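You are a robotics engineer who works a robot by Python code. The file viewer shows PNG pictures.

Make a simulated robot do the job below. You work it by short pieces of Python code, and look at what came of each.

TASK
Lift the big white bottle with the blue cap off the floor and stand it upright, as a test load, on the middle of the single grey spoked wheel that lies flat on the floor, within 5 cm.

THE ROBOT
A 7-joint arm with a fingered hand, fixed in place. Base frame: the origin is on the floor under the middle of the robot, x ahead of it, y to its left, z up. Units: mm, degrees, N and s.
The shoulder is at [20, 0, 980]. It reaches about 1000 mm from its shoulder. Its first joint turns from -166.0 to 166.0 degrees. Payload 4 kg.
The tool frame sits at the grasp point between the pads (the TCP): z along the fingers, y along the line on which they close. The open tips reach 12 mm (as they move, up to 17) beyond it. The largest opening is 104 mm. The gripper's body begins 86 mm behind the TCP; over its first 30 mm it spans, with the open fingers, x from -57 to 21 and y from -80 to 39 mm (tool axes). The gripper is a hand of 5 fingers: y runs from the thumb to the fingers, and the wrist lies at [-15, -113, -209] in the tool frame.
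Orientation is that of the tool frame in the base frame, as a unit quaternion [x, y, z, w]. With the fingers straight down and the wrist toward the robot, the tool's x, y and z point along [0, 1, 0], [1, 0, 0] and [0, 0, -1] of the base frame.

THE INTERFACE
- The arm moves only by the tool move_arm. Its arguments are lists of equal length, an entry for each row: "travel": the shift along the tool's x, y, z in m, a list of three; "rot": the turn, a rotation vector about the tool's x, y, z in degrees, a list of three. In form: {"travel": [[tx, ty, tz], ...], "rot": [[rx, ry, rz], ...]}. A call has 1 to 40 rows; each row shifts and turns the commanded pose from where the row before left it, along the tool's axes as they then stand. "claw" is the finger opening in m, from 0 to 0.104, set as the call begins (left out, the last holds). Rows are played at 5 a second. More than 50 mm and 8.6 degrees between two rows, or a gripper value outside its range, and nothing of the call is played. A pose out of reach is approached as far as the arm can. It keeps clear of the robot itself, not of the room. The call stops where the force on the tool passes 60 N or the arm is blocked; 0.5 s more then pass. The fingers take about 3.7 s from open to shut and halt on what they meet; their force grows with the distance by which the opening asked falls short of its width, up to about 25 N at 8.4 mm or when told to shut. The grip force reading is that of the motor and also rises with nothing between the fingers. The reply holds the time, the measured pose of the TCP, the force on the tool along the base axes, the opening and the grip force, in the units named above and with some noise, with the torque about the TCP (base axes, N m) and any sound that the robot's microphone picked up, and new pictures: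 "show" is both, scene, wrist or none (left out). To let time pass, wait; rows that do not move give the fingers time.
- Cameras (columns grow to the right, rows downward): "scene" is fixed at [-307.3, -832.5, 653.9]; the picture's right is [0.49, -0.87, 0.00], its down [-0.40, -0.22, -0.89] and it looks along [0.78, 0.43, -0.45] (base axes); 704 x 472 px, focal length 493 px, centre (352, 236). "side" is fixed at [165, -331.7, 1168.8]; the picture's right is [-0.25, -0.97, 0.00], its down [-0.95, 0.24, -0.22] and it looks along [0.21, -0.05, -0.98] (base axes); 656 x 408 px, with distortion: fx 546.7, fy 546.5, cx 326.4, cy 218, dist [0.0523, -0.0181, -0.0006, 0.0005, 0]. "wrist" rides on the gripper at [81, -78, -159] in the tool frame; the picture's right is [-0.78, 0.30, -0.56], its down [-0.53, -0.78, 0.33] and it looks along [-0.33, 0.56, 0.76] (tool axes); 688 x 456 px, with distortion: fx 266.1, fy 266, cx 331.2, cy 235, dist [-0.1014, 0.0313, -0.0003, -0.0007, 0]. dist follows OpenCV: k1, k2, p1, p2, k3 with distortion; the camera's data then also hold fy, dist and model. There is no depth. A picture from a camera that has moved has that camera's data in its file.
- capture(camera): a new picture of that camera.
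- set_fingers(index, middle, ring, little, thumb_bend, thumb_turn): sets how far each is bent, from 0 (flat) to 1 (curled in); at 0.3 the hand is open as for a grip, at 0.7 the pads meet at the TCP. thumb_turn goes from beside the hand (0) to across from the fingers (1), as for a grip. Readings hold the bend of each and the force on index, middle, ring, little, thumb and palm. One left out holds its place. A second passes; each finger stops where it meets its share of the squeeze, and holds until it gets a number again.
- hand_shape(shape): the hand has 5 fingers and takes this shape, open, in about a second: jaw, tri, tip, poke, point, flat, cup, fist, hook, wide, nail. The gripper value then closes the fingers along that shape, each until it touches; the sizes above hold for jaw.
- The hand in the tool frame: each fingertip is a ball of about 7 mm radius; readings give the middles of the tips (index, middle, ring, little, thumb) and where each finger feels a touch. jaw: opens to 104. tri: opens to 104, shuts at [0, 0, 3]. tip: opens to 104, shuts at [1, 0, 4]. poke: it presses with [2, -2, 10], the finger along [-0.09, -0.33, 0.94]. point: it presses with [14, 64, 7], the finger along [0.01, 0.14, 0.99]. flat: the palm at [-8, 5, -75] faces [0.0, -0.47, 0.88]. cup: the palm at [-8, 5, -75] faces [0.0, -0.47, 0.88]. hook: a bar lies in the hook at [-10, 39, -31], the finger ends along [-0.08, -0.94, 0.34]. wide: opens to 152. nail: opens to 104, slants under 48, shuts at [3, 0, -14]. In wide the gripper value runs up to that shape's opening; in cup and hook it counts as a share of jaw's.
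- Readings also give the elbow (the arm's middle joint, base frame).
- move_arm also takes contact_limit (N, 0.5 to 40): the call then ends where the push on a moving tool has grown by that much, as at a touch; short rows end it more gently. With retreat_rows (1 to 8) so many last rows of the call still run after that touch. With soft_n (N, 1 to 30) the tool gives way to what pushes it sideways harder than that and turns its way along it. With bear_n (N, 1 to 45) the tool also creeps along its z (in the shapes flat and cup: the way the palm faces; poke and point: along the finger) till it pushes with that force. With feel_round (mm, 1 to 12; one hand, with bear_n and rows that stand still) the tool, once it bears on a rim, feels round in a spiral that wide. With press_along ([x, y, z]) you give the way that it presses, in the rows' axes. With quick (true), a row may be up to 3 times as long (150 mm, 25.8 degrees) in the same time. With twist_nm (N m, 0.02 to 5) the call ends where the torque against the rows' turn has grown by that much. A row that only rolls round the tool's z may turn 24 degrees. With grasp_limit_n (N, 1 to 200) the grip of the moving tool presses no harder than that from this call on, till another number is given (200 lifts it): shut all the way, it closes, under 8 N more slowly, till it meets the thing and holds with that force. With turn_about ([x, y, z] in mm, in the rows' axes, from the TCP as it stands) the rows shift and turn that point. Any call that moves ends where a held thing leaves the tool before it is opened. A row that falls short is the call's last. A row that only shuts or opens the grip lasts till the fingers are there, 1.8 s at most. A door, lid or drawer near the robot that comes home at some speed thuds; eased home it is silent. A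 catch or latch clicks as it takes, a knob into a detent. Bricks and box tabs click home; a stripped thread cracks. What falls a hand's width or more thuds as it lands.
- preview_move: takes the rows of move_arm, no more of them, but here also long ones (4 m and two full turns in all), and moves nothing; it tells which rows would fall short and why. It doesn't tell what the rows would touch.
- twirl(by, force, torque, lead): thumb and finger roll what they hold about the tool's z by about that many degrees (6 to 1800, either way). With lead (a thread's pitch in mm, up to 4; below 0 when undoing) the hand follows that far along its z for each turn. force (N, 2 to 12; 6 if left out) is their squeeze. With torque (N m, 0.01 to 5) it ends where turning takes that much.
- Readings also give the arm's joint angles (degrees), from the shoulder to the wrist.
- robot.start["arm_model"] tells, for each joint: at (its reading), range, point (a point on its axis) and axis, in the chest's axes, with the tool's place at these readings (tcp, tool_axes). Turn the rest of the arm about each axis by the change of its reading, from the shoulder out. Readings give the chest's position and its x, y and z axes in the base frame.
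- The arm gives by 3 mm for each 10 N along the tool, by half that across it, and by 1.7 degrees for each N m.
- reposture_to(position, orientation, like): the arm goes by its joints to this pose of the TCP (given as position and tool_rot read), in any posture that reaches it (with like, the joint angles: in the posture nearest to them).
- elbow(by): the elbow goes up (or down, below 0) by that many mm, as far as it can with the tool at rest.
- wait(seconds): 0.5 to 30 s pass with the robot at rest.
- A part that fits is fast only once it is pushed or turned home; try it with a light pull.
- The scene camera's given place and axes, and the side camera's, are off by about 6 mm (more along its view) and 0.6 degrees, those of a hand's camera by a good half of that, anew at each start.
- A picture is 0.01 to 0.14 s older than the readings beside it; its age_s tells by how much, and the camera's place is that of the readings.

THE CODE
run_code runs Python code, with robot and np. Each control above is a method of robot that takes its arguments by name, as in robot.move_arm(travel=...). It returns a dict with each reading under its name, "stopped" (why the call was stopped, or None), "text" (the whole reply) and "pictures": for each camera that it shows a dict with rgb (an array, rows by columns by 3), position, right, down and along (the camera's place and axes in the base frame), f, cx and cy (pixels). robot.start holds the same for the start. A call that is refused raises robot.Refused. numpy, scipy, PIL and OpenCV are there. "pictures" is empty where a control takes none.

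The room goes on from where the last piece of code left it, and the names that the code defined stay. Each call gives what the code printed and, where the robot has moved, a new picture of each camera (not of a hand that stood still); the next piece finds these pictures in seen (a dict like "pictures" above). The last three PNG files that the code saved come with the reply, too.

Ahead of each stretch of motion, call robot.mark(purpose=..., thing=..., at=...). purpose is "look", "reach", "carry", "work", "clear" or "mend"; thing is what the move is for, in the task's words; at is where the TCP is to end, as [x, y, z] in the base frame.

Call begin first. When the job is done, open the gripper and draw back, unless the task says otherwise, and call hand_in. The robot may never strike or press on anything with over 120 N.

Request:
begin()

```text
The code runs in /workdir/runs/start0.
time: 0.0
position: [447.8, -168.2, 499.6]
tool_rot: [0.707, 0.707, 0.0, 0.0]
wrist_force: [-0.2, -0.6, -0.4]
moment: [0.02, -0.03, -0.03]
opening: 103.8
finger_force: 0.0
shape: jaw
bend: [0.3, 0.3, 0.3, 0.3, 0.3, 0.97]
finger forces: [0.0, 0.0, 0.0, 0.0, 0.0, 0.0]
fingertips: [[5.4, 57.9, 2.8], [-10.8, 58.9, 3.2], [-27.8, 59.1, 0.2], [-43.3, 57.4, -18.5], [0.3, -58.5, 1.7]]
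joint angles: [27.6, 73.6, -2.7, 106.6, -31.1, -38.5, 3.5]
elbow: [344.0, -169.9, 1089.1]
chest position: [-0.8, 0.6, 978.9]
chest axes: [[1.0, -0.0002, 0.0], [0.0002, 1.0, 0.0], [0.0, 0.0, 1.0]]
at 0 s; pictures: scene, wrist, side
```

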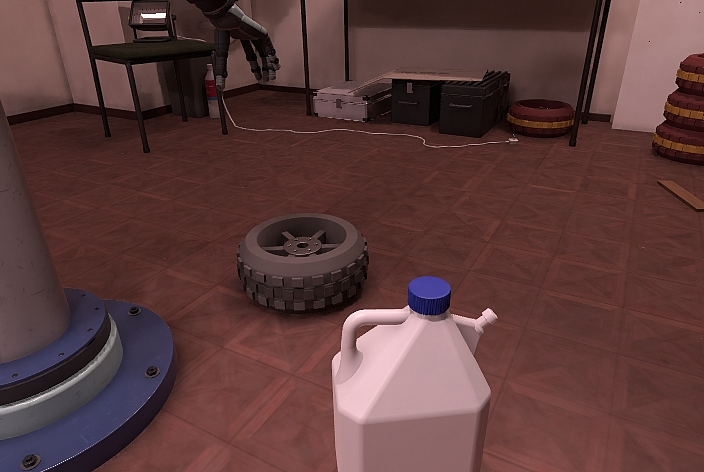

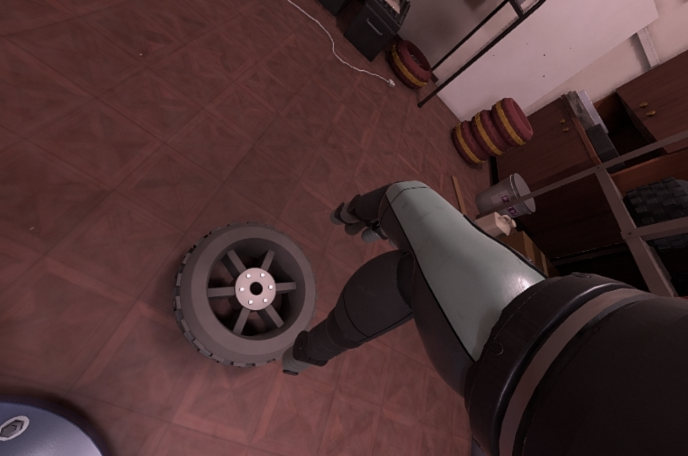

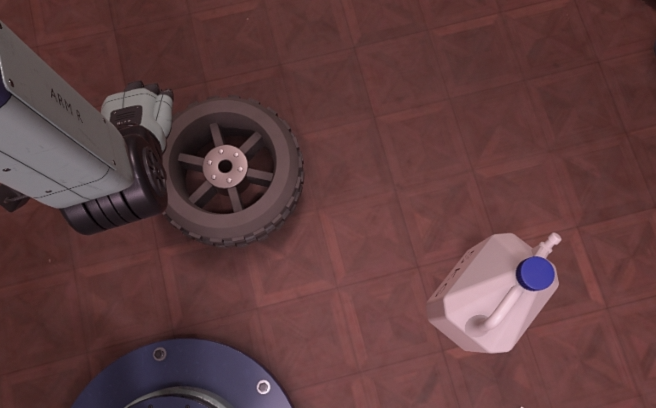

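```python
import cv2, json
from PIL import Image
s=robot.start
print(s.keys())
for k,v in s.items():
    if k not in('pictures','text'): print(k,v)
for c,p in s['pictures'].items():
    print(c,{k:v for k,v in p.items() if k!='rgb'})
def crop(p,box,sc,name):
    im=Image.fromarray(p['rgb']).crop(box)
    im=im.resize((im.width*sc,im.height*sc),Image.BICUBIC); im.save(name)
P=s['pictures']
crop(P['scene'],(310,255,520,472),5,'a.png')
crop(P['side'],(410,215,580,370),6,'b.png')
crop(P['side'],(150,85,320,255),6,'c.png')
```

```text
dict_keys(['stopped', 'text', 'time', 'position', 'tool_rot', 'wrist_force', 'moment', 'opening', 'finger_force', 'shape', 'bend', 'finger forces', 'fingertips', 'joint angles', 'elbow', 'chest position', 'chest axes', 'pictures', 'arm_model'])
stopped None
time 0.0
position [447.8, -168.2, 499.6]
tool_rot [0.707, 0.707, 0.0, 0.0]
wrist_force [-0.2, -0.6, -0.4]
moment [0.02, -0.03, -0.03]
opening 103.8
finger_force 0.0
shape jaw
bend [0.3, 0.3, 0.3, 0.3, 0.3, 0.97]
finger forces [0.0, 0.0, 0.0, 0.0, 0.0, 0.0]
fingertips [[5.4, 57.9, 2.8], [-10.8, 58.9, 3.2], [-27.8, 59.1, 0.2], [-43.3, 57.4, -18.5], [0.3, -58.5, 1.7]]
joint angles [27.6, 73.6, -2.7, 106.6, -31.1, -38.5, 3.5]
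elbow [344.0, -169.9, 1089.1]
chest position [-0.8, 0.6, 978.9]
chest axes [[1.0, -0.0002, 0.0], [0.0002, 1.0, 0.0], [0.0, 0.0, 1.0]]
arm_model {'at': [27.57, 73.65, -2.71, 106.57, -31.14, -38.49, 3.54], 'range': [[-164.0, 164.0], [-84.0, 118.0], [-147.0, 147.0], [2.0, 152.0], [-164.0, 164.0], [-115.0, 115.0], [-172.0, 172.0]], 'point': [[20.0, 0.0, -190.0], [20.0, 0.0, 0.0], [117.0, -50.6, 32.1], [343.2, -168.8, 107.0], [340.2, -173.4, -14.5], [333.8, -183.3, -272.6], [376.0, -183.3, -328.5]], 'axis': [[0.0, 0.0, -1.0], [0.4629, 0.8864, 0.0], [0.8506, -0.4442, 0.2815], [0.4742, 0.8793, -0.0454], [-0.0247, -0.0382, -0.999], [-0.0493, 0.9981, -0.037], [0.6021, 0.0001, -0.7984]], 'slides': [False, False, False, False, False, False, False], 'tcp': [447.4, -168.3, -481.8], 'tool_axes': [[0.0, 1.0, 0.0001], [1.0, 0.0, 0.0003], [0.0003, 0.0001, -1.0]]}
scene {'position': array([-307.3, -832.5,  653.9]), 'right': array([ 0.4872, -0.8733,  0.    ]), 'down': array([-0.3971, -0.2215, -0.8907]), 'along': array([ 0.7778,  0.4339, -0.4547]), 'f': 493.3, 'cx': 352.0, 'cy': 236.0, 'age_s': 0.108}
wrist {'position': array([370.2, -88.2, 656.8]), 'right': array([ 0.295 , -0.7755,  0.5582]), 'down': array([-0.7773, -0.5345, -0.3319]), 'along': array([ 0.5557, -0.3359, -0.7605]), 'f': 266.1, 'cx': 331.2, 'cy': 235.0, 'fy': 266.0, 'dist': array([-0.1014,  0.0313, -0.0003, -0.0007,  0.    ]), 'model': 'radial', 'age_s': 0.055}
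side {'position': array([ 165. , -331.7, 1168.8]), 'right': array([-0.2465, -0.9691,  0.    ]), 'down': array([-0.9456,  0.2405, -0.2192]), 'along': array([ 0.2124, -0.054 , -0.9757]), 'f': 546.7, 'cx': 326.4, 'cy': 218.0, 'fy': 546.5, 'dist': array([ 0.0523, -0.0181, -0.0006,  0.0005,  0.    ]), 'model': 'radial', 'age_s': 0.064}
at 0 s; pictures: a.png, b.png, c.png
```

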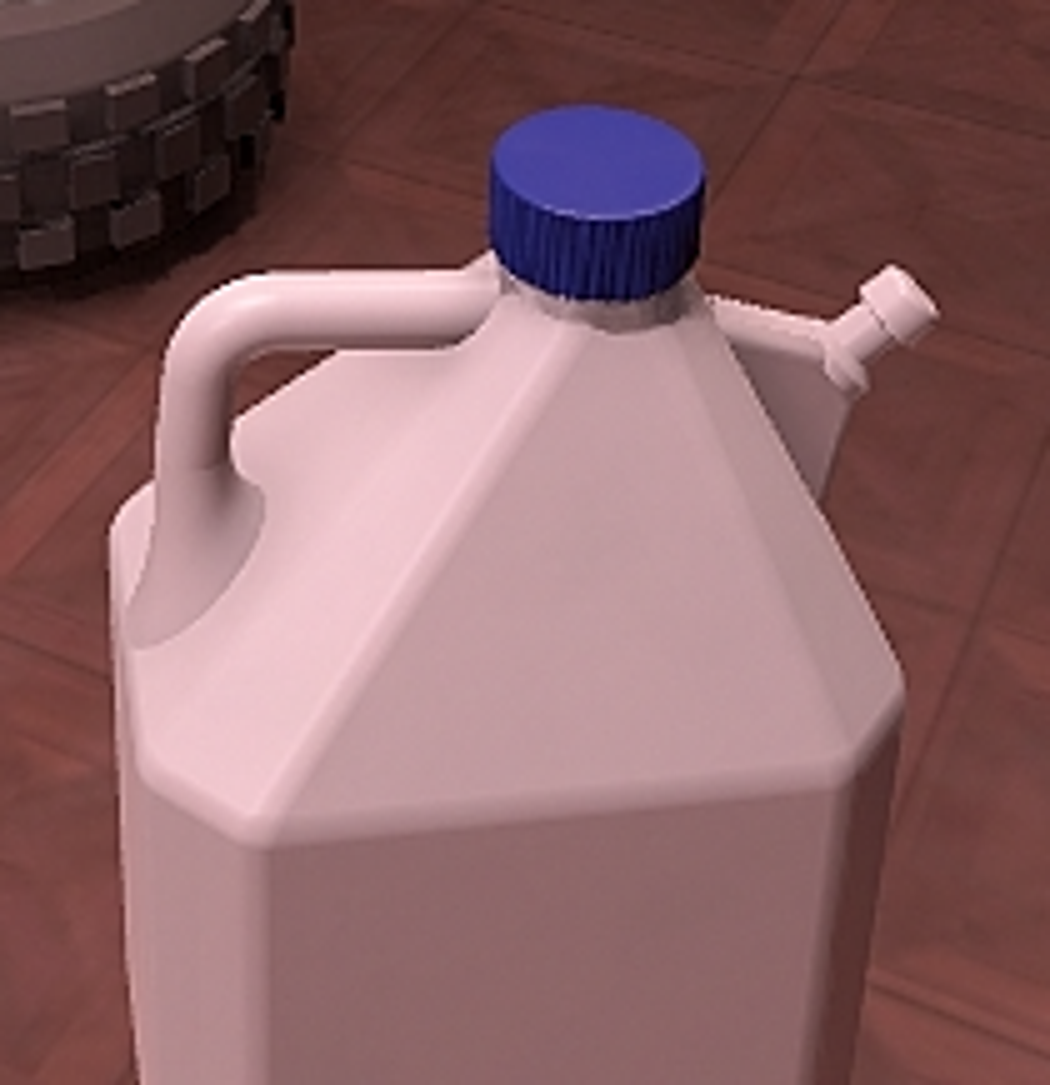

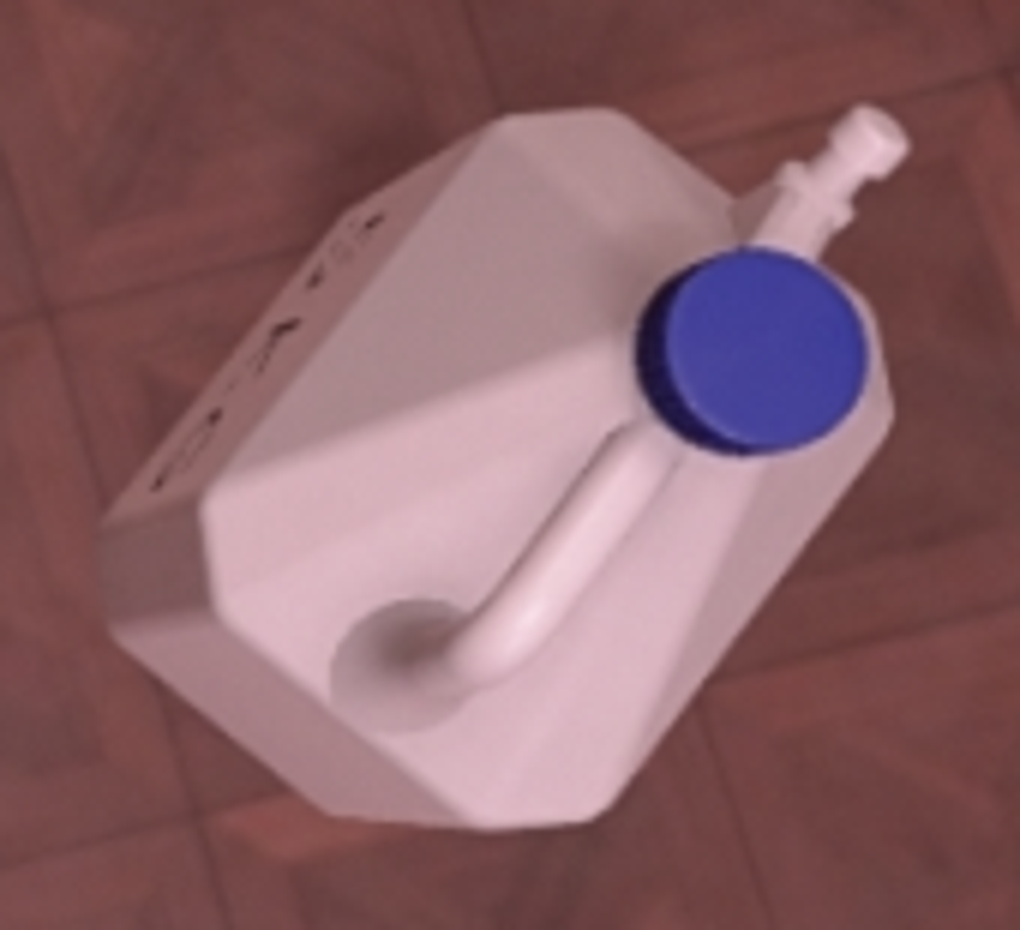

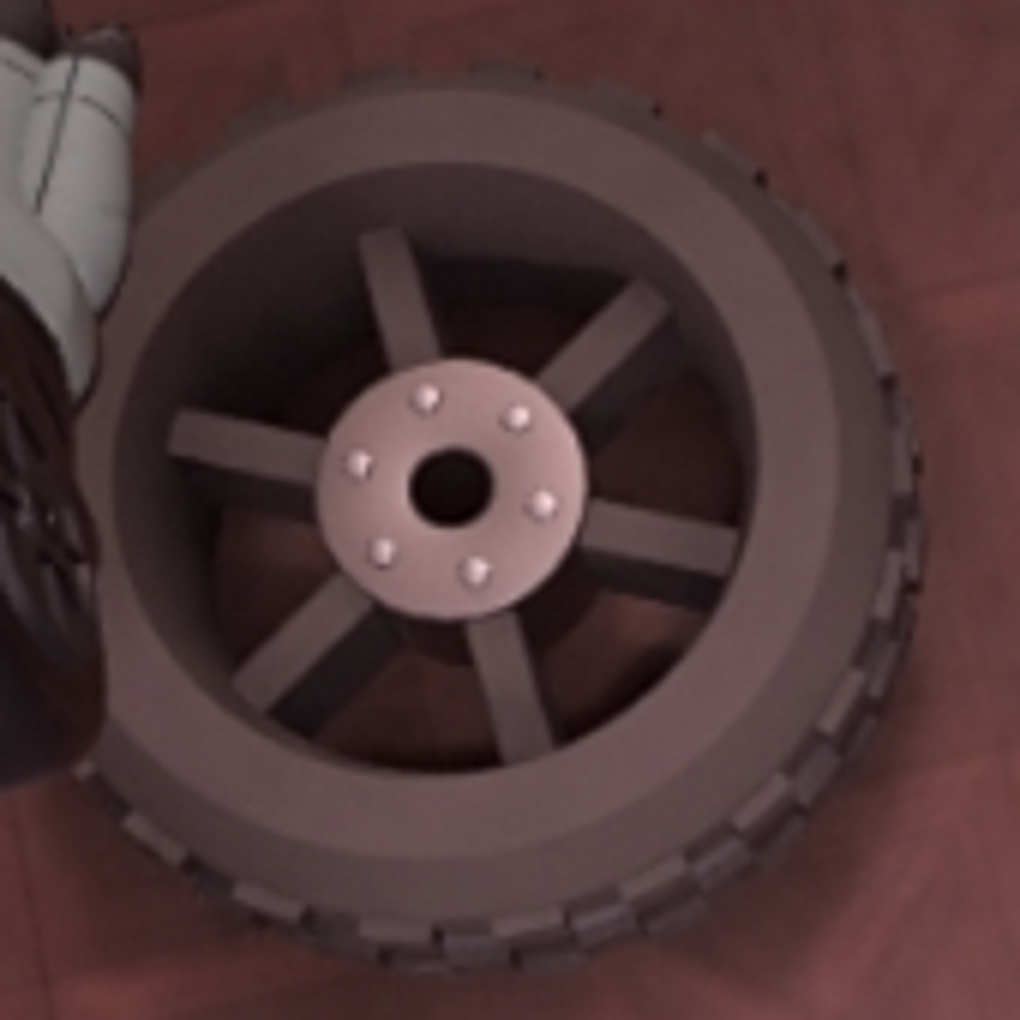

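```python
def KD(p):
    K=np.array([[p['f'],0,p['cx']],[0,p.get('fy',p['f']),p['cy']],[0,0,1.]])
    return K,np.array(p.get('dist',np.zeros(5)),float)
def Rm(p): return np.array([p['right'],p['down'],p['along']],float)
def ray(p,uv):
    K,D=KD(p)
    n=cv2.undistortPointsIter(np.array([[uv]],float),K,D,None,None,(3,100,1e-9))[0,0]
    d=Rm(p).T@np.array([n[0],n[1],1]); return np.array(p['position'],float),d/np.linalg.norm(d)
def proj(p,X):
    K,D=KD(p); X=np.atleast_2d(X).astype(float)
    Xc=(X-p['position'])@Rm(p).T
    return cv2.projectPoints(Xc,np.zeros(3),np.zeros(3),K,D)[0][:,0]
def tri(obs):
    A=np.zeros((3,3));b=np.zeros(3);rs=[]
    for p,uv in obs:
        o,d=ray(p,uv);M=np.eye(3)-np.outer(d,d);A+=M;b+=M@o;rs.append((o,M))
    X=np.linalg.solve(A,b)
    return X.round(1),[round(float(np.linalg.norm(M@(X-o))),1) for o,M in rs]
def onz(p,uv,z):
    o,d=ray(p,uv); return o+d*(z-o[2])/d[2]
A=lambda x,y:(310+x/5-.5,255+y/5-.5)
B=lambda x,y:(410+x/6-.5,215+y/6-.5)
C=lambda x,y:(150+x/6-.5,85+y/6-.5)
sc,sd,wr=P['scene'],P['side'],P['wrist']
print('cap',tri([(sc,A(598,162)),(sd,B(767,347))]))
print('spout',tri([(sc,A(912,290)),(sd,B(878,130))]))
print('handle elbow',tri([(sc,A(215,325)),(sd,B(495,650))]))
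print('handle neck',tri([(sc,A(480,305)),(sd,B(650,440))]))
print('shoulder c1',tri([(sc,A(262,838)),(sd,B(600,818))]))
print('shoulder c0',tri([(sc,A(142,765)),(sd,B(478,825))]))
print('shoulder c2',tri([(sc,A(842,775)),(sd,B(893,420))]))
print('shoulder c-1',tri([(sc,A(112,525)),(sd,B(218,610))]))
print('hub',tri([(sc,(302,243)),(sd,C(451,487)),(wr,(256,288))]))
crop(sc,(225,200,385,325),6,'a.png')
crop(wr,(165,210,330,380),6,'b.png')
```

```text
cap (array([ 184.6, -668.8,  324.8]), [2.5, 2.5])
spout (array([ 235.6, -737.2,  278.2]), [1.4, 1.4])
handle elbow (array([ 127.8, -591.5,  284.1]), [1.0, 1.0])
handle neck (array([ 169.3, -646.8,  284.1]), [2.9, 2.9])
shoulder c1 (array([  71.4, -635.4,  184.8]), [0.5, 0.5])
shoulder c0 (array([  77.3, -599.7,  185.6]), [1.6, 1.6])
shoulder c2 (array([ 158.8, -753.2,  186.4]), [2.3, 2.3])
shoulder c-1 (array([ 153.4, -545.6,  181.7]), [2.3, 2.3])
hub (array([ 552.1, -215.2,   98. ]), [0.2, 3.7, 3.7])
at 0 s; pictures: a.png, b.png
```

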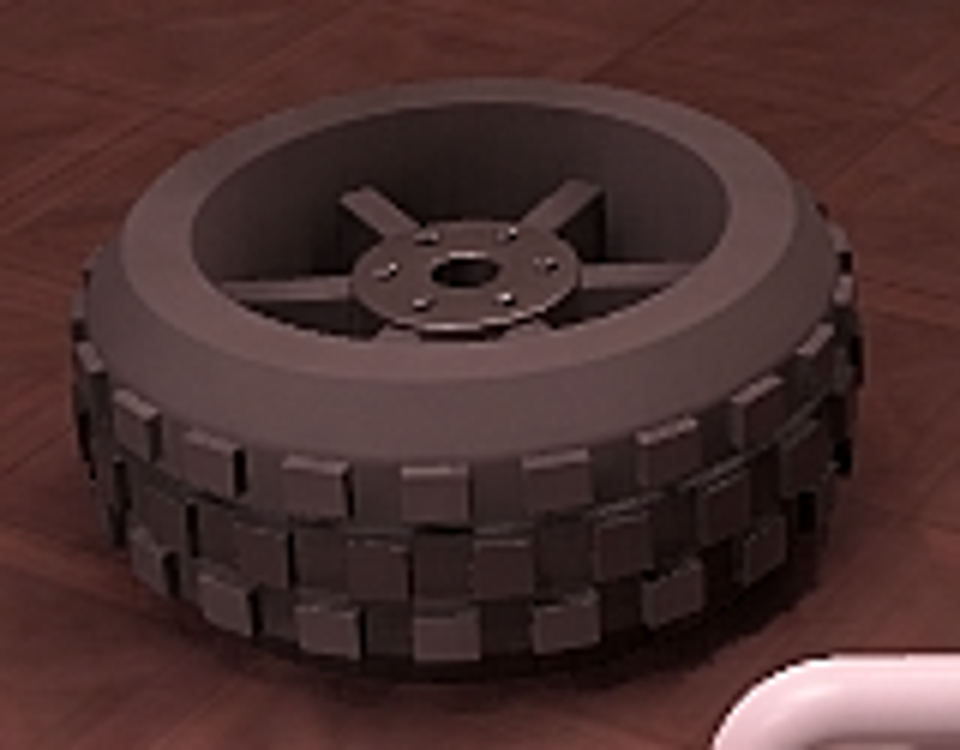

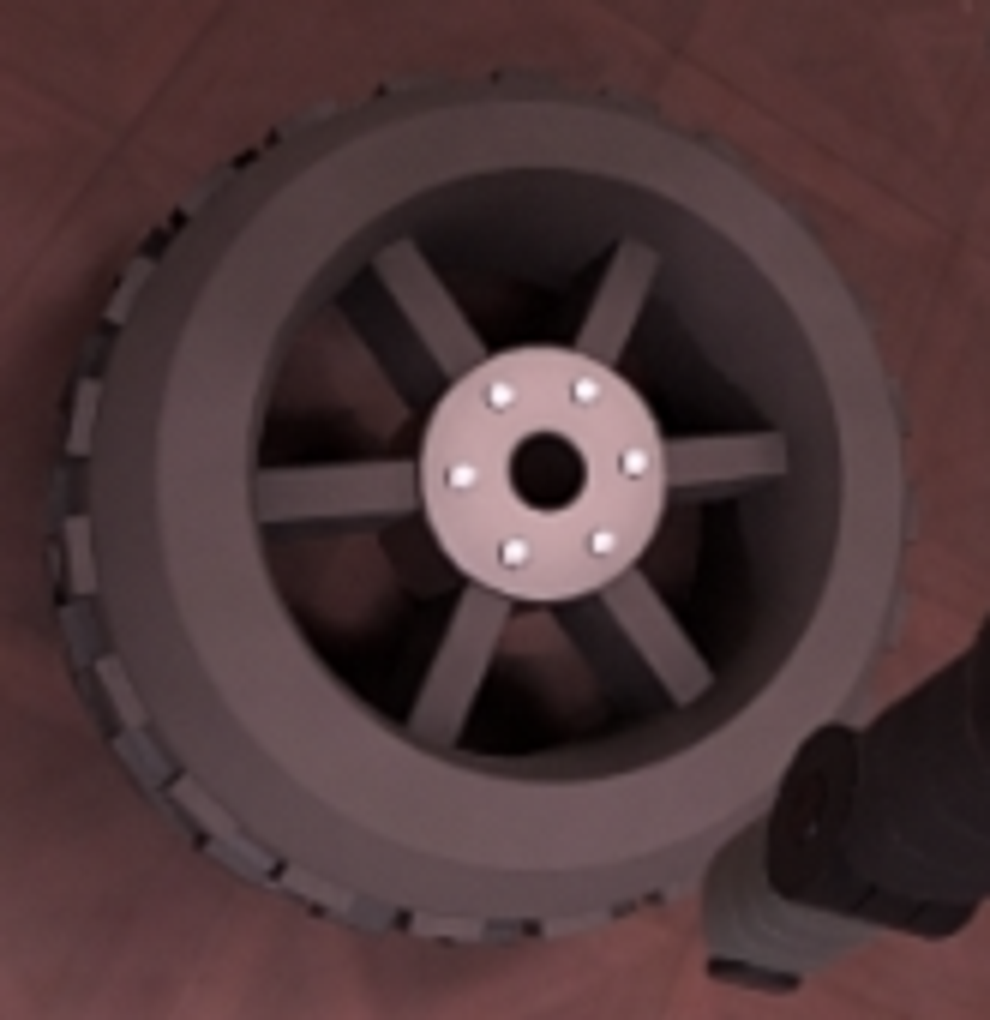

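```python
from scipy.optimize import least_squares
A2=lambda x,y:(225+x/6-.5,200+y/6-.5)
W2=lambda x,y:(165+x/6-.5,210+y/6-.5)
print('hub',tri([(sc,A2(466,270)),(sd,C(451,487)),(wr,W2(548,470))]))
inner=[(sc,[A2(*q) for q in [(191,240),(732,205),(460,101),(460,341),(300,322),(620,310),(300,135),(620,125)]]),
(sd,[C(*q) for q in [(440,161),(760,465),(440,773),(114,470),(660,238),(680,665),(210,680),(210,250)]]),
(wr,[W2(*q) for q in [(540,167),(843,470),(560,783),(251,460),(750,255),(765,680),(340,680),(340,250)]])]
def res(x,obs):
    return [np.linalg.norm(onz(p,u,x[2])[:2]-x[:2])-x[3] for p,us in obs for u in us]
r=least_squares(res,[550,-215,115,105],args=(inner,));print(r.x,np.round(r.fun,1))
# bottle shoulder
pts=[(478,828),(600,820),(893,420),(872,318),(615,110),(503,118),(203,497),(218,610)]
Q=np.array([onz(sd,B(*q),184) for q in pts]);print(Q.round(1),Q.mean(0))
print(np.linalg.norm(np.roll(Q,-1,0)-Q,axis=1))
for q,top in [((103,525),6),((110,632),7),((330,812),0),((345,207),5)]:
    for z in (0,10): print(z,onz(sd,B(*q),z).round(1),Q[top].round(1))
print('cap dia',np.linalg.norm(onz(sd,B(667,347),325)-onz(sd,B(868,347),325)))
o,d=ray(sc,A(598,162)); dist=np.dot(np.array([184.6,-668.8,324.8])-o,sc['along']); print(dist,(706-490)/5*dist/493.3)
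for z in range(270,330,5): 
    dd=np.array([-.949,-.316,0])*25
    u=proj(sc,np.array([184.6,-666.5,z])+dd)[0]; print(z,(u[0]+.5-310)*5,(u[1]+.5-255)*5)
```

```text
hub (array([ 553.4, -215. ,   93.7]), [0.5, 3.9, 3.4])
[ 554.25384823 -215.24735411  119.17382437  106.48433111] [ 1.8 -0.2  0.3 -1.9 -1.7 -2.9 -1.6 -6.2  4.9  1.3 -3.   1.2  4.  -0.3
 -4.8  5.8 -2.5 -1.6  5.2  2.5 -2.9 -0.   3.  -0.5]
[[  77.4 -601.1  184. ]
 [  71.1 -635.8  184. ]
 [ 159.9 -756.3  184. ]
 [ 190.1 -760.7  184. ]
 [ 269.  -707.4  184. ]
 [ 274.9 -673.9  184. ]
 [ 187.5 -552.4  184. ]
 [ 154.9 -546.9  184. ]] [ 173.09795163 -654.30957208  184.        ]
[ 35.2523698  149.66934264  30.55724183  95.19793643  33.96834648
 149.7221549   33.09738482  94.55542171]
0 [ 190.9 -556.7    0. ] [ 187.5 -552.4  184. ]
10 [ 190.7 -554.8   10. ] [ 187.5 -552.4  184. ]
0 [ 154.9 -548.4    0. ] [ 154.9 -546.9  184. ]
10 [ 155.  -546.6   10. ] [ 154.9 -546.9  184. ]
0 [  78.3 -604.     0. ] [  77.4 -601.1  184. ]
10 [  79.  -601.7   10. ] [  77.4 -601.1  184. ]
0 [ 278.3 -673.2    0. ] [ 274.9 -673.9  184. ]
10 [ 277.3 -670.2   10. ] [ 274.9 -673.9  184. ]
cap dia 50.71673053556219
603.27102 52.830545436853846
270 578.1305984566069 398.9610077855633
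275 579.5045113321166 382.6524121925067
280 580.8887885285255 366.2207902262702
285 582.283547767106 349.66474451394845
290 583.688908558727 332.9828564397968
295 585.1049922379921 316.173685740026
300 586.5319219981569 299.2357700882823
305 587.9698229268598 282.16762467157196
310 589.4188220426713 264.9677417563615
315 590.8790483325009 247.63459024459365
320 592.3506327898707 230.1666152193448
325 593.8337084540897 212.56223747983483
at 0 s; pictures: none, as the robot has not moved
```

```python
from scipy.spatial.transform import Rotation as Ro, Slerp
def avg(cam,n=6):
    ps=[robot.capture(camera=cam)['pictures'][cam] for _ in range(n)]
    p=dict(ps[0]); p['f32']=np.mean([q['rgb'].astype(np.float32) for q in ps],0); p['rgb']=p['f32'].round().astype(np.uint8)
    for k in('position','right','down','along'): p[k]=np.mean([q[k] for q in ps],0)
    return p
S0={c:avg(c) for c in('scene','side','wrist')}
def up(p,name,sc=2,g=0.7,box=None):
    a=(255*(p['rgb']/255.)**g).astype(np.uint8); im=Image.fromarray(a)
    if box: im=im.crop(box)
    im.resize((im.width*sc,im.height*sc),Image.BICUBIC).save(name)
up(S0['scene'],'a.png');up(S0['side'],'b.png');up(S0['wrist'],'c.png')
print(S0['wrist']['position'])
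def Rdown(yaw):
    y=np.array([np.cos(np.radians(yaw)),np.sin(np.radians(yaw)),0]);z=np.array([0,0,-1.]);return Ro.from_matrix(np.c_[np.cross(y,z),y,z])
def rows(poses):
    T=[];Rr=[]
    for (p0,R0),(p1,R1) in zip(poses[:-1],poses[1:]):
        T.append((R0.inv().apply(np.array(p1)-np.array(p0))/1000).tolist());Rr.append((R0.inv()*R1).as_rotvec(degrees=True).tolist())
    return dict(travel=T,rot=Rr)
ax=(Q[2]-Q[1])+(Q[5]-Q[6]);yaw0=np.degrees(np.arctan2(ax[1],ax[0]));print(yaw0)
cur=(np.array(s['position']),Rdown(0))
print(robot.preview_move(**rows([cur,([184.6,-668.8,380],Rdown(yaw0)),([184.6,-668.8,312],Rdown(yaw0)),([184.6,-668.8,480],Rdown(yaw0)),([560,-220,480],Rdown(-20)),([560,-220,410],Rdown(-20))]))['text'])
```

```text
[370.2 -88.2 656.8]
-53.960363736583474
every row is in reach
fingertips at the last pose, as now bent (base frame): [[616.0, -234.0, 406.0], [611.0, -251.0, 405.0], [605.0, -267.0, 409.0], [598.0, -280.0, 428.0], [504.0, -200.0, 407.0]]
at 0 s; pictures: scene, wrist, side, a.png, b.png, c.png
```

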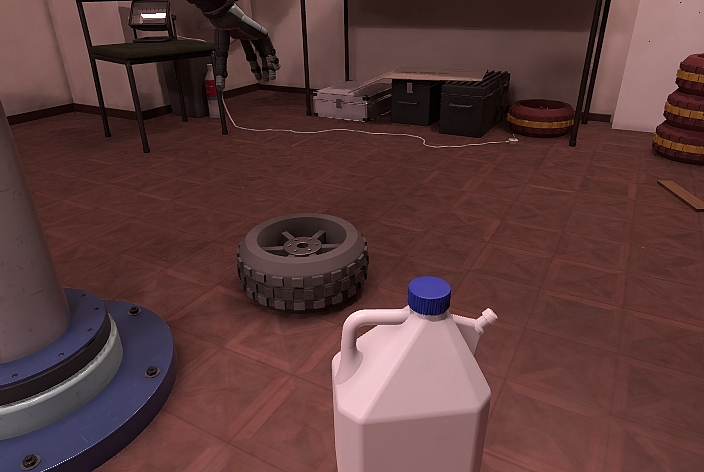

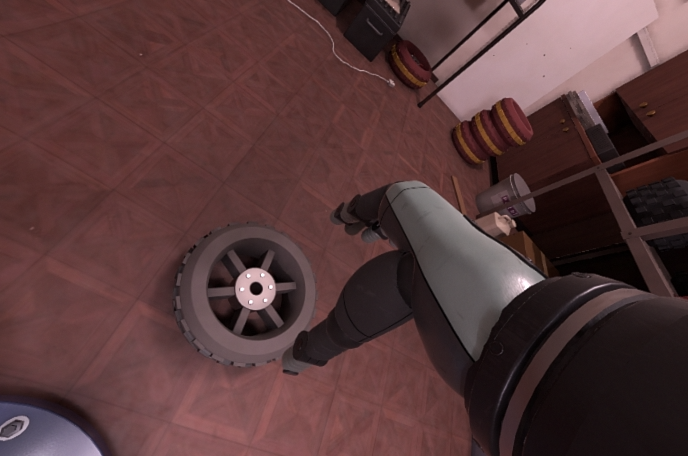

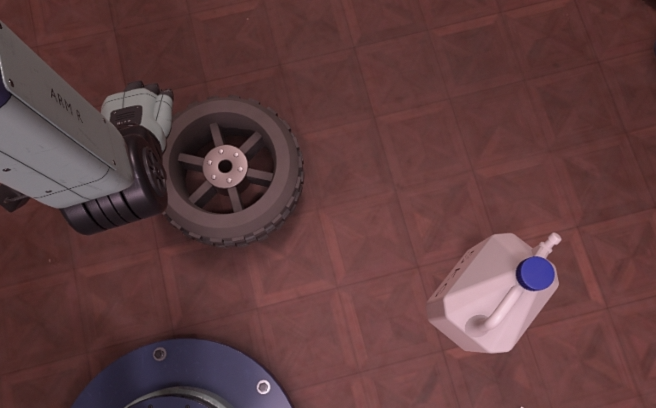

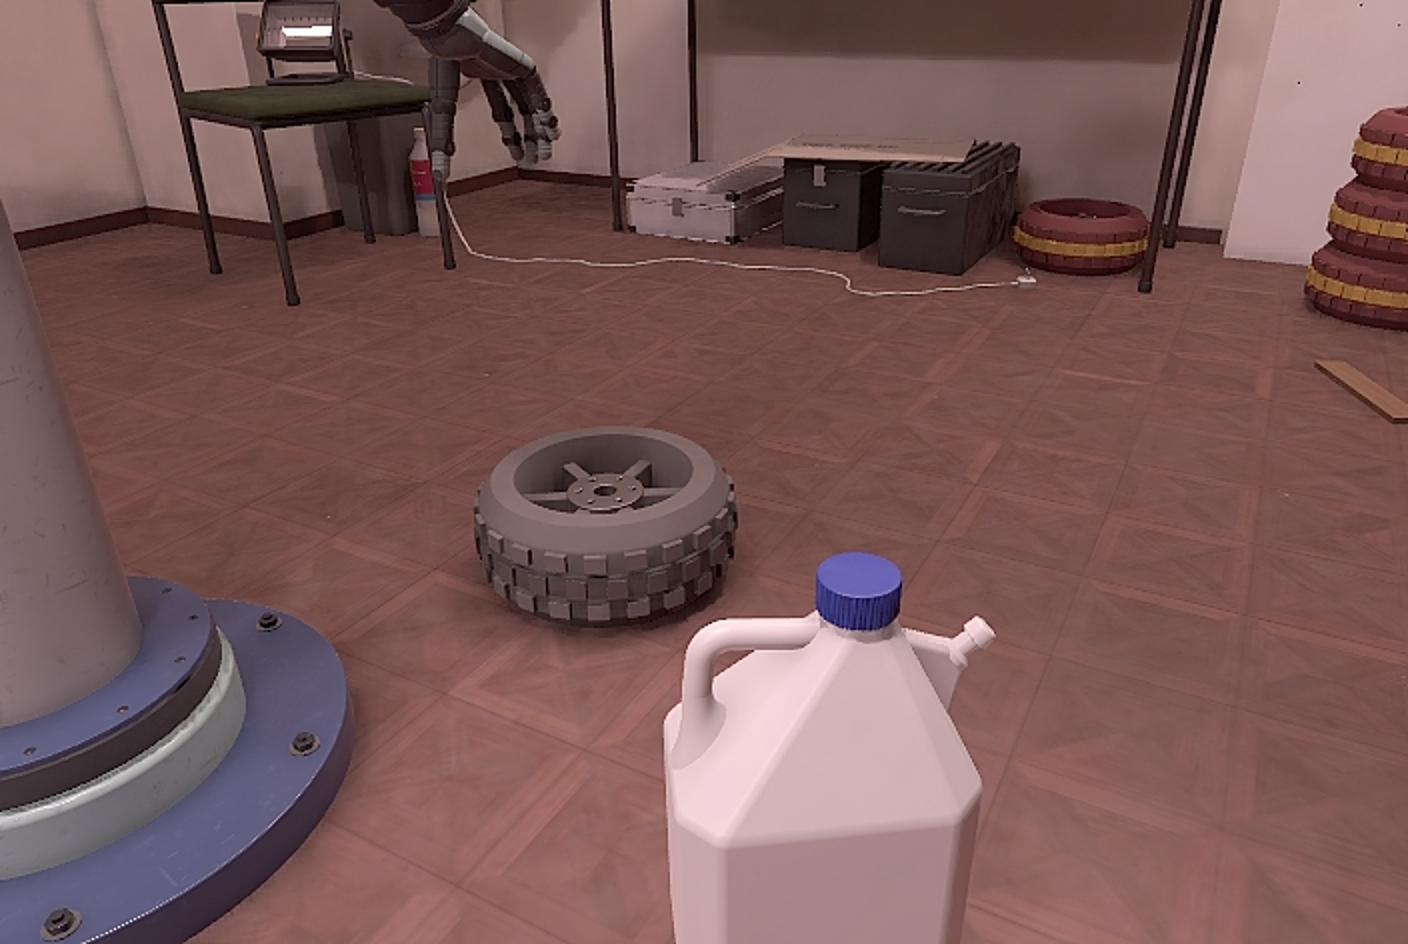

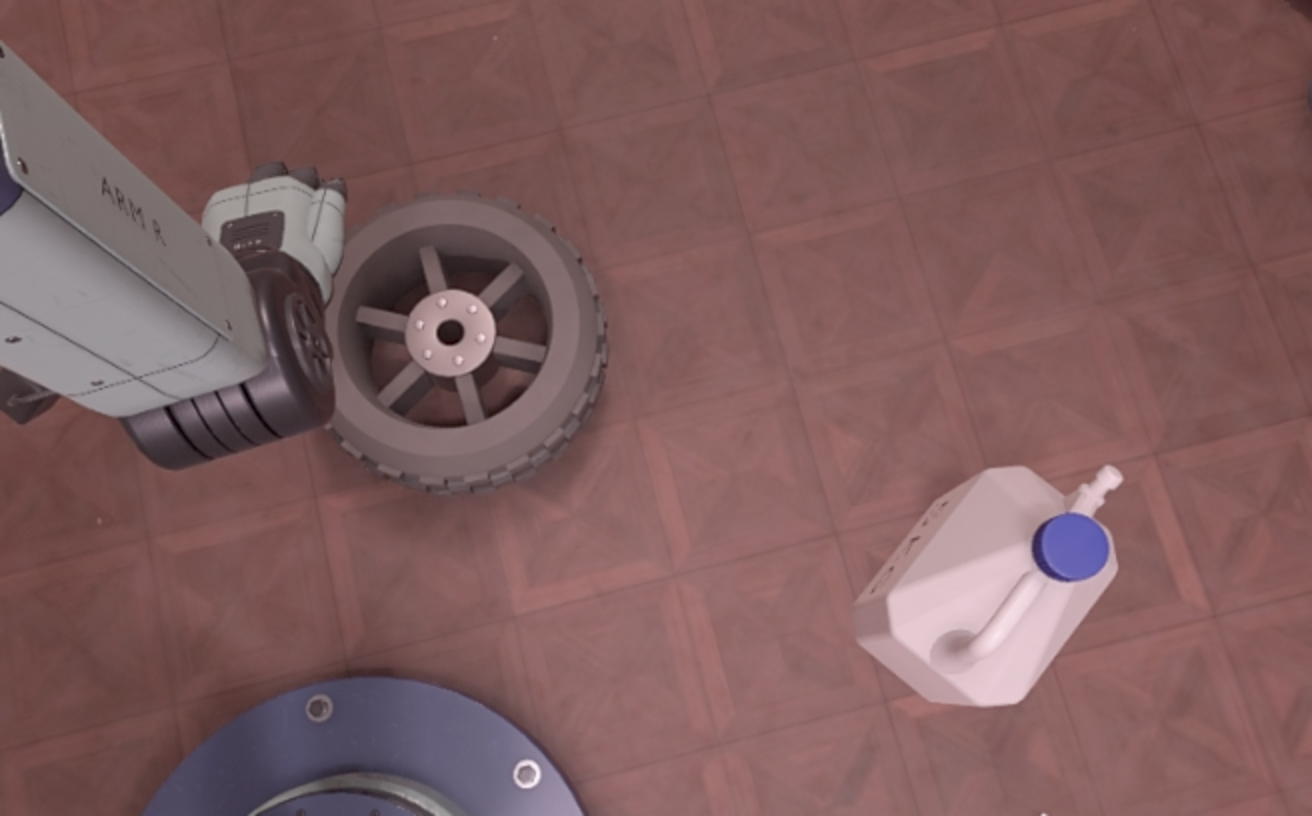

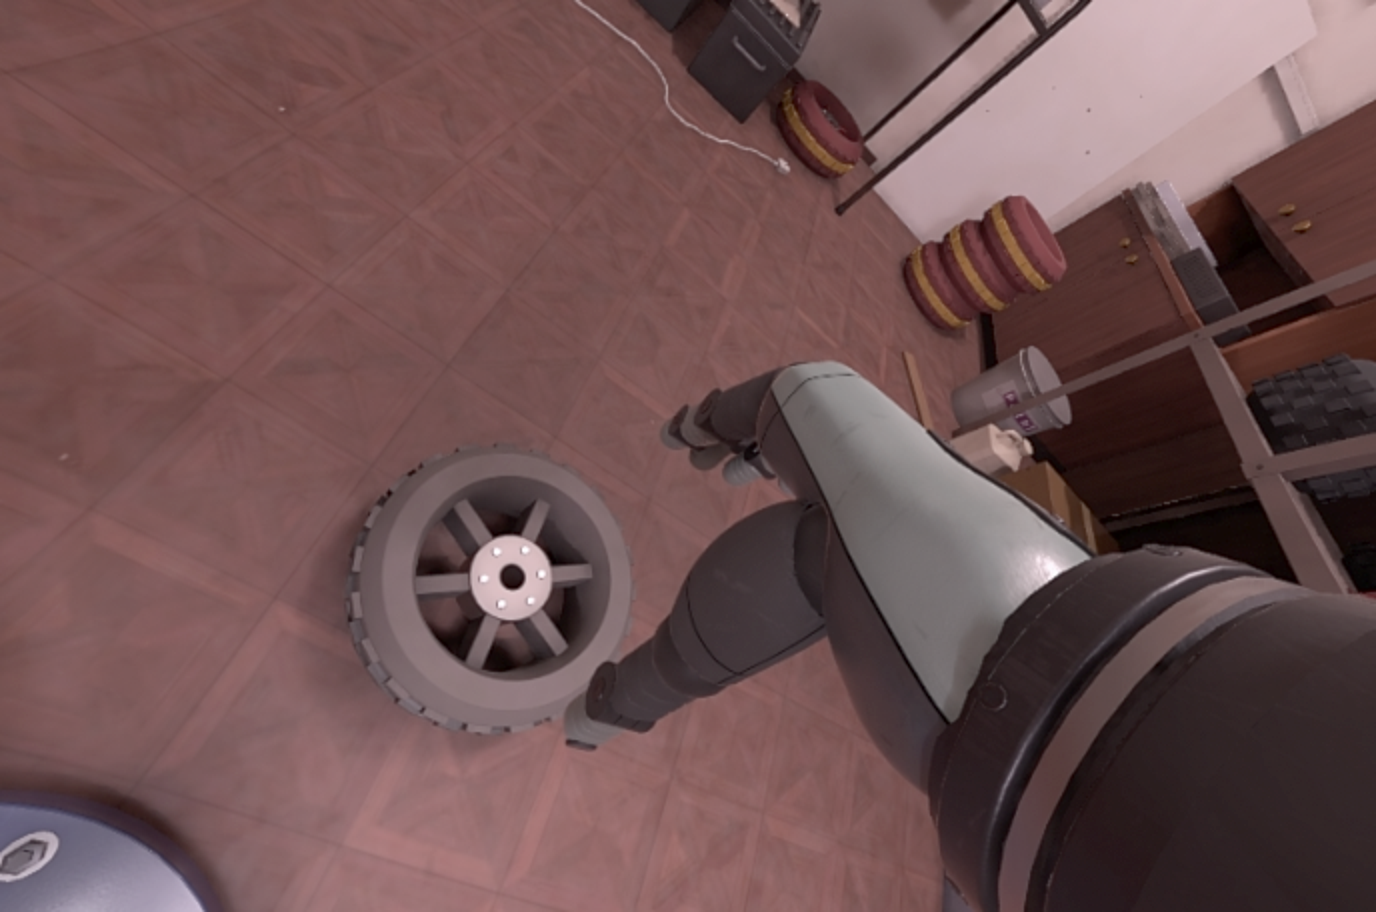

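```python
cmd=[np.array([447.8,-168.2,499.6]),Rdown(0)]
def bez(cps,t):
    cps=[np.array(c,float) for c in cps]
    while len(cps)>1: cps=[a*(1-t)+b*t for a,b in zip(cps[:-1],cps[1:])]
    return cps[0]
def plan(cps,R1,n,ease=True):
    cps=[cmd[0]]+list(cps)
    tt=np.linspace(0,1,400);pp=np.array([bez(cps,t) for t in tt]);L=np.r_[0,np.cumsum(np.linalg.norm(np.diff(pp,axis=0),axis=1))]
    u=np.linspace(0,1,n+1)
    if ease: u=0.75*(3*u**2-2*u**3)+0.25*u
    sl=Slerp([0,1],Ro.concatenate([cmd[1],R1]))
    return [(bez(cps,np.interp(k*L[-1],L,tt)),sl(min(1,k))) for k in u]
def brief(r):
    for k in ('stopped','time','position','tool_rot','wrist_force','moment','opening','finger_force','bend','finger forces','fingertips','joint angles'): print(k,r.get(k))
def go(cps,R1,n,ease=True,hold=0,**kw):
    ps=plan(cps,R1,n,ease); ps+= [ps[-1]]*hold
    r=robot.move_arm(**rows(ps),**kw)
    if r['stopped']: cmd[:]=[np.array(r['position']),Ro.from_quat(r['tool_rot'])]
    else: cmd[:]=[ps[-1][0],ps[-1][1]]
    print(r['text']); return r
Rg=Rdown(yaw0)
cap=np.array([184.6,-668.8,324.8])
pre=cap+Rg.apply([7,0,0]);pre[2]=375
robot.mark(purpose='reach',thing='big white bottle with the blue cap',at=[float(pre[0]),float(pre[1]),317.])
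r=go([[370,-520,480],pre],Rg,18,claw=0.085)
```

```text
time: 4.2
position: [191.5, -664.5, 372.9]
tool_rot: [0.951, 0.311, 0.002, 0.001]
wrist_force: [0.8, 0.2, 0.0]
moment: [-0.04, 0.01, 0.0]
opening: 85.8
finger_force: 0.1
shape: jaw
bend: [0.37, 0.37, 0.37, 0.38, 0.38, 0.98]
finger forces: [0.0, 0.1, 0.0, 0.0, 0.1, 0.0]
fingertips: [[5.7, 50.2, 4.1], [-11.4, 50.1, 3.9], [-27.3, 49.1, -0.3], [-43.8, 49.6, -16.3], [-0.2, -51.0, 2.8]]
joint angles: [77.3, 103.5, -9.1, 41.6, -84.4, -20.0, 72.3]
elbow: [101.3, -360.2, 890.9]
joints allow a turn about the tool's z of: [10.0, -30.0]
chest position: [-0.8, 0.6, 978.9]
chest axes: [[1.0, 0.0, 0.0], [0.0, 1.0, 0.0], [0.0, 0.0, 1.0]]
at 4 s; pictures: scene, wrist, side
```

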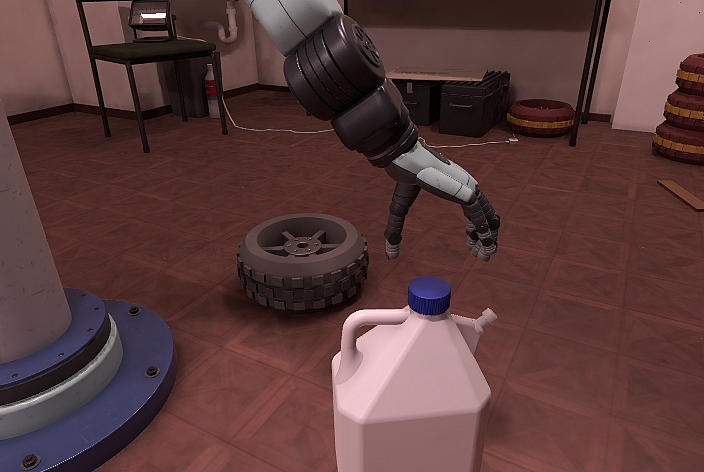

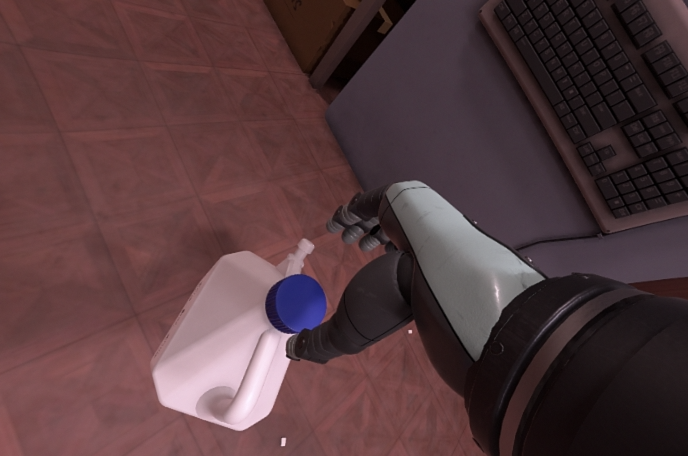

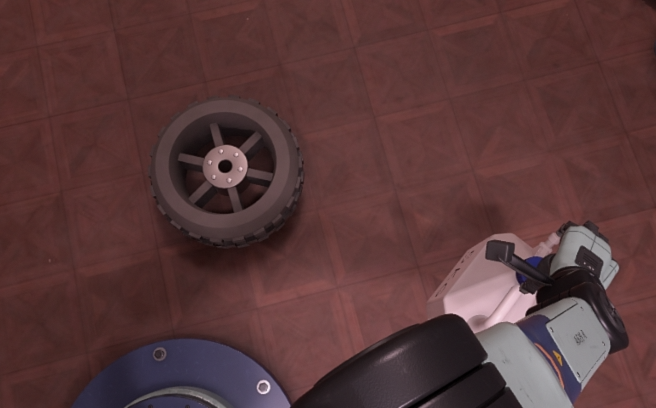

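```python
S1={c:avg(c) for c in('scene','side','wrist')}
rs=[robot.capture(camera='side') for _ in range(5)]
r1=dict(r); r1['position']=np.mean([q['position'] for q in rs],0); r1['fingertips']=np.mean([q['fingertips'] for q in rs],0); r1['tool_rot']=np.mean([q['tool_rot'] for q in rs],0)
print(r1['position'],cmd[0],r1['tool_rot'],Rg.as_quat())
def tips(r): return np.array(r['position'])+Ro.from_quat(r['tool_rot']).apply(r['fingertips'])
from PIL import ImageDraw
def ov(p,name,box,sc,X=None,g=0.7,lines=()):
    a=(255*(p['rgb']/255.)**g).astype(np.uint8); im=Image.fromarray(a).crop(box)
    im=im.resize((im.width*sc,im.height*sc),Image.BICUBIC);d=ImageDraw.Draw(im)
    if X is not None:
        for u in proj(p,X):
            x,y=(u+.5-box[:2])*sc; d.ellipse([x-3,y-3,x+3,y+3],fill=(0,255,0))
    for Ln in lines:
        u=(proj(p,Ln)+.5-box[:2])*sc; d.line([tuple(q) for q in u],fill=(0,255,255),width=1)
    im.save(name)
X=np.r_[tips(r1),[cap],Q]
ov(S1['scene'],'a.png',(360,190,520,340),6,X)
ov(S1['wrist'],'b.png',(140,190,400,440),4,X)
ov(S1['side'],'c.png',(140,85,315,260),6)
```

```text
Traceback (most recent call last):
  File "code6", line 4, in <module>
    r1=dict(r); r1['position']=np.mean([q['position'] for q in rs],0); r1['fingertips']=np.mean([q['fingertips'] for q in rs],0); r1['tool_rot']=np.mean([q['tool_rot'] for q in rs],0)
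                                        ~^^^^^^^^^^^^
KeyError: 'position'
at 4 s; pictures: none, as the robot has not moved
```

```python
r1=dict(r)
print(r1['position'],cmd[0],r1['tool_rot'],Rg.as_quat())
def tips(r): return np.array(r['position'])+Ro.from_quat(r['tool_rot']).apply(r['fingertips'])
from PIL import ImageDraw
def ov(p,name,box,sc,X=None,g=0.7,lines=()):
    a=(255*(p['rgb']/255.)**g).astype(np.uint8); im=Image.fromarray(a).crop(box)
    im=im.resize((im.width*sc,im.height*sc),Image.BICUBIC);d=ImageDraw.Draw(im)
    if X is not None:
        for u in proj(p,X):
            x,y=(u+.5-box[:2])*sc; d.ellipse([x-3,y-3,x+3,y+3],fill=(0,255,0))
    for Ln in lines:
        u=(proj(p,Ln)+.5-box[:2])*sc; d.line([tuple(q) for q in u],fill=(0,255,255),width=1)
    im.save(name)
X=np.r_[tips(r1),[cap],Q]
ov(S1['scene'],'a.png',(360,190,520,340),6,X)
ov(S1['wrist'],'b.png',(140,190,400,440),4,X)
ov(S1['side'],'c.png',(140,85,315,260),6)
```

```text
[191.5, -664.5, 372.9] [ 190.26027127 -664.68158657  375.        ] [0.951, 0.311, 0.002, 0.001] [0.95094957 0.30934594 0.         0.        ]
at 4 s; pictures: a.png, b.png, c.png
```

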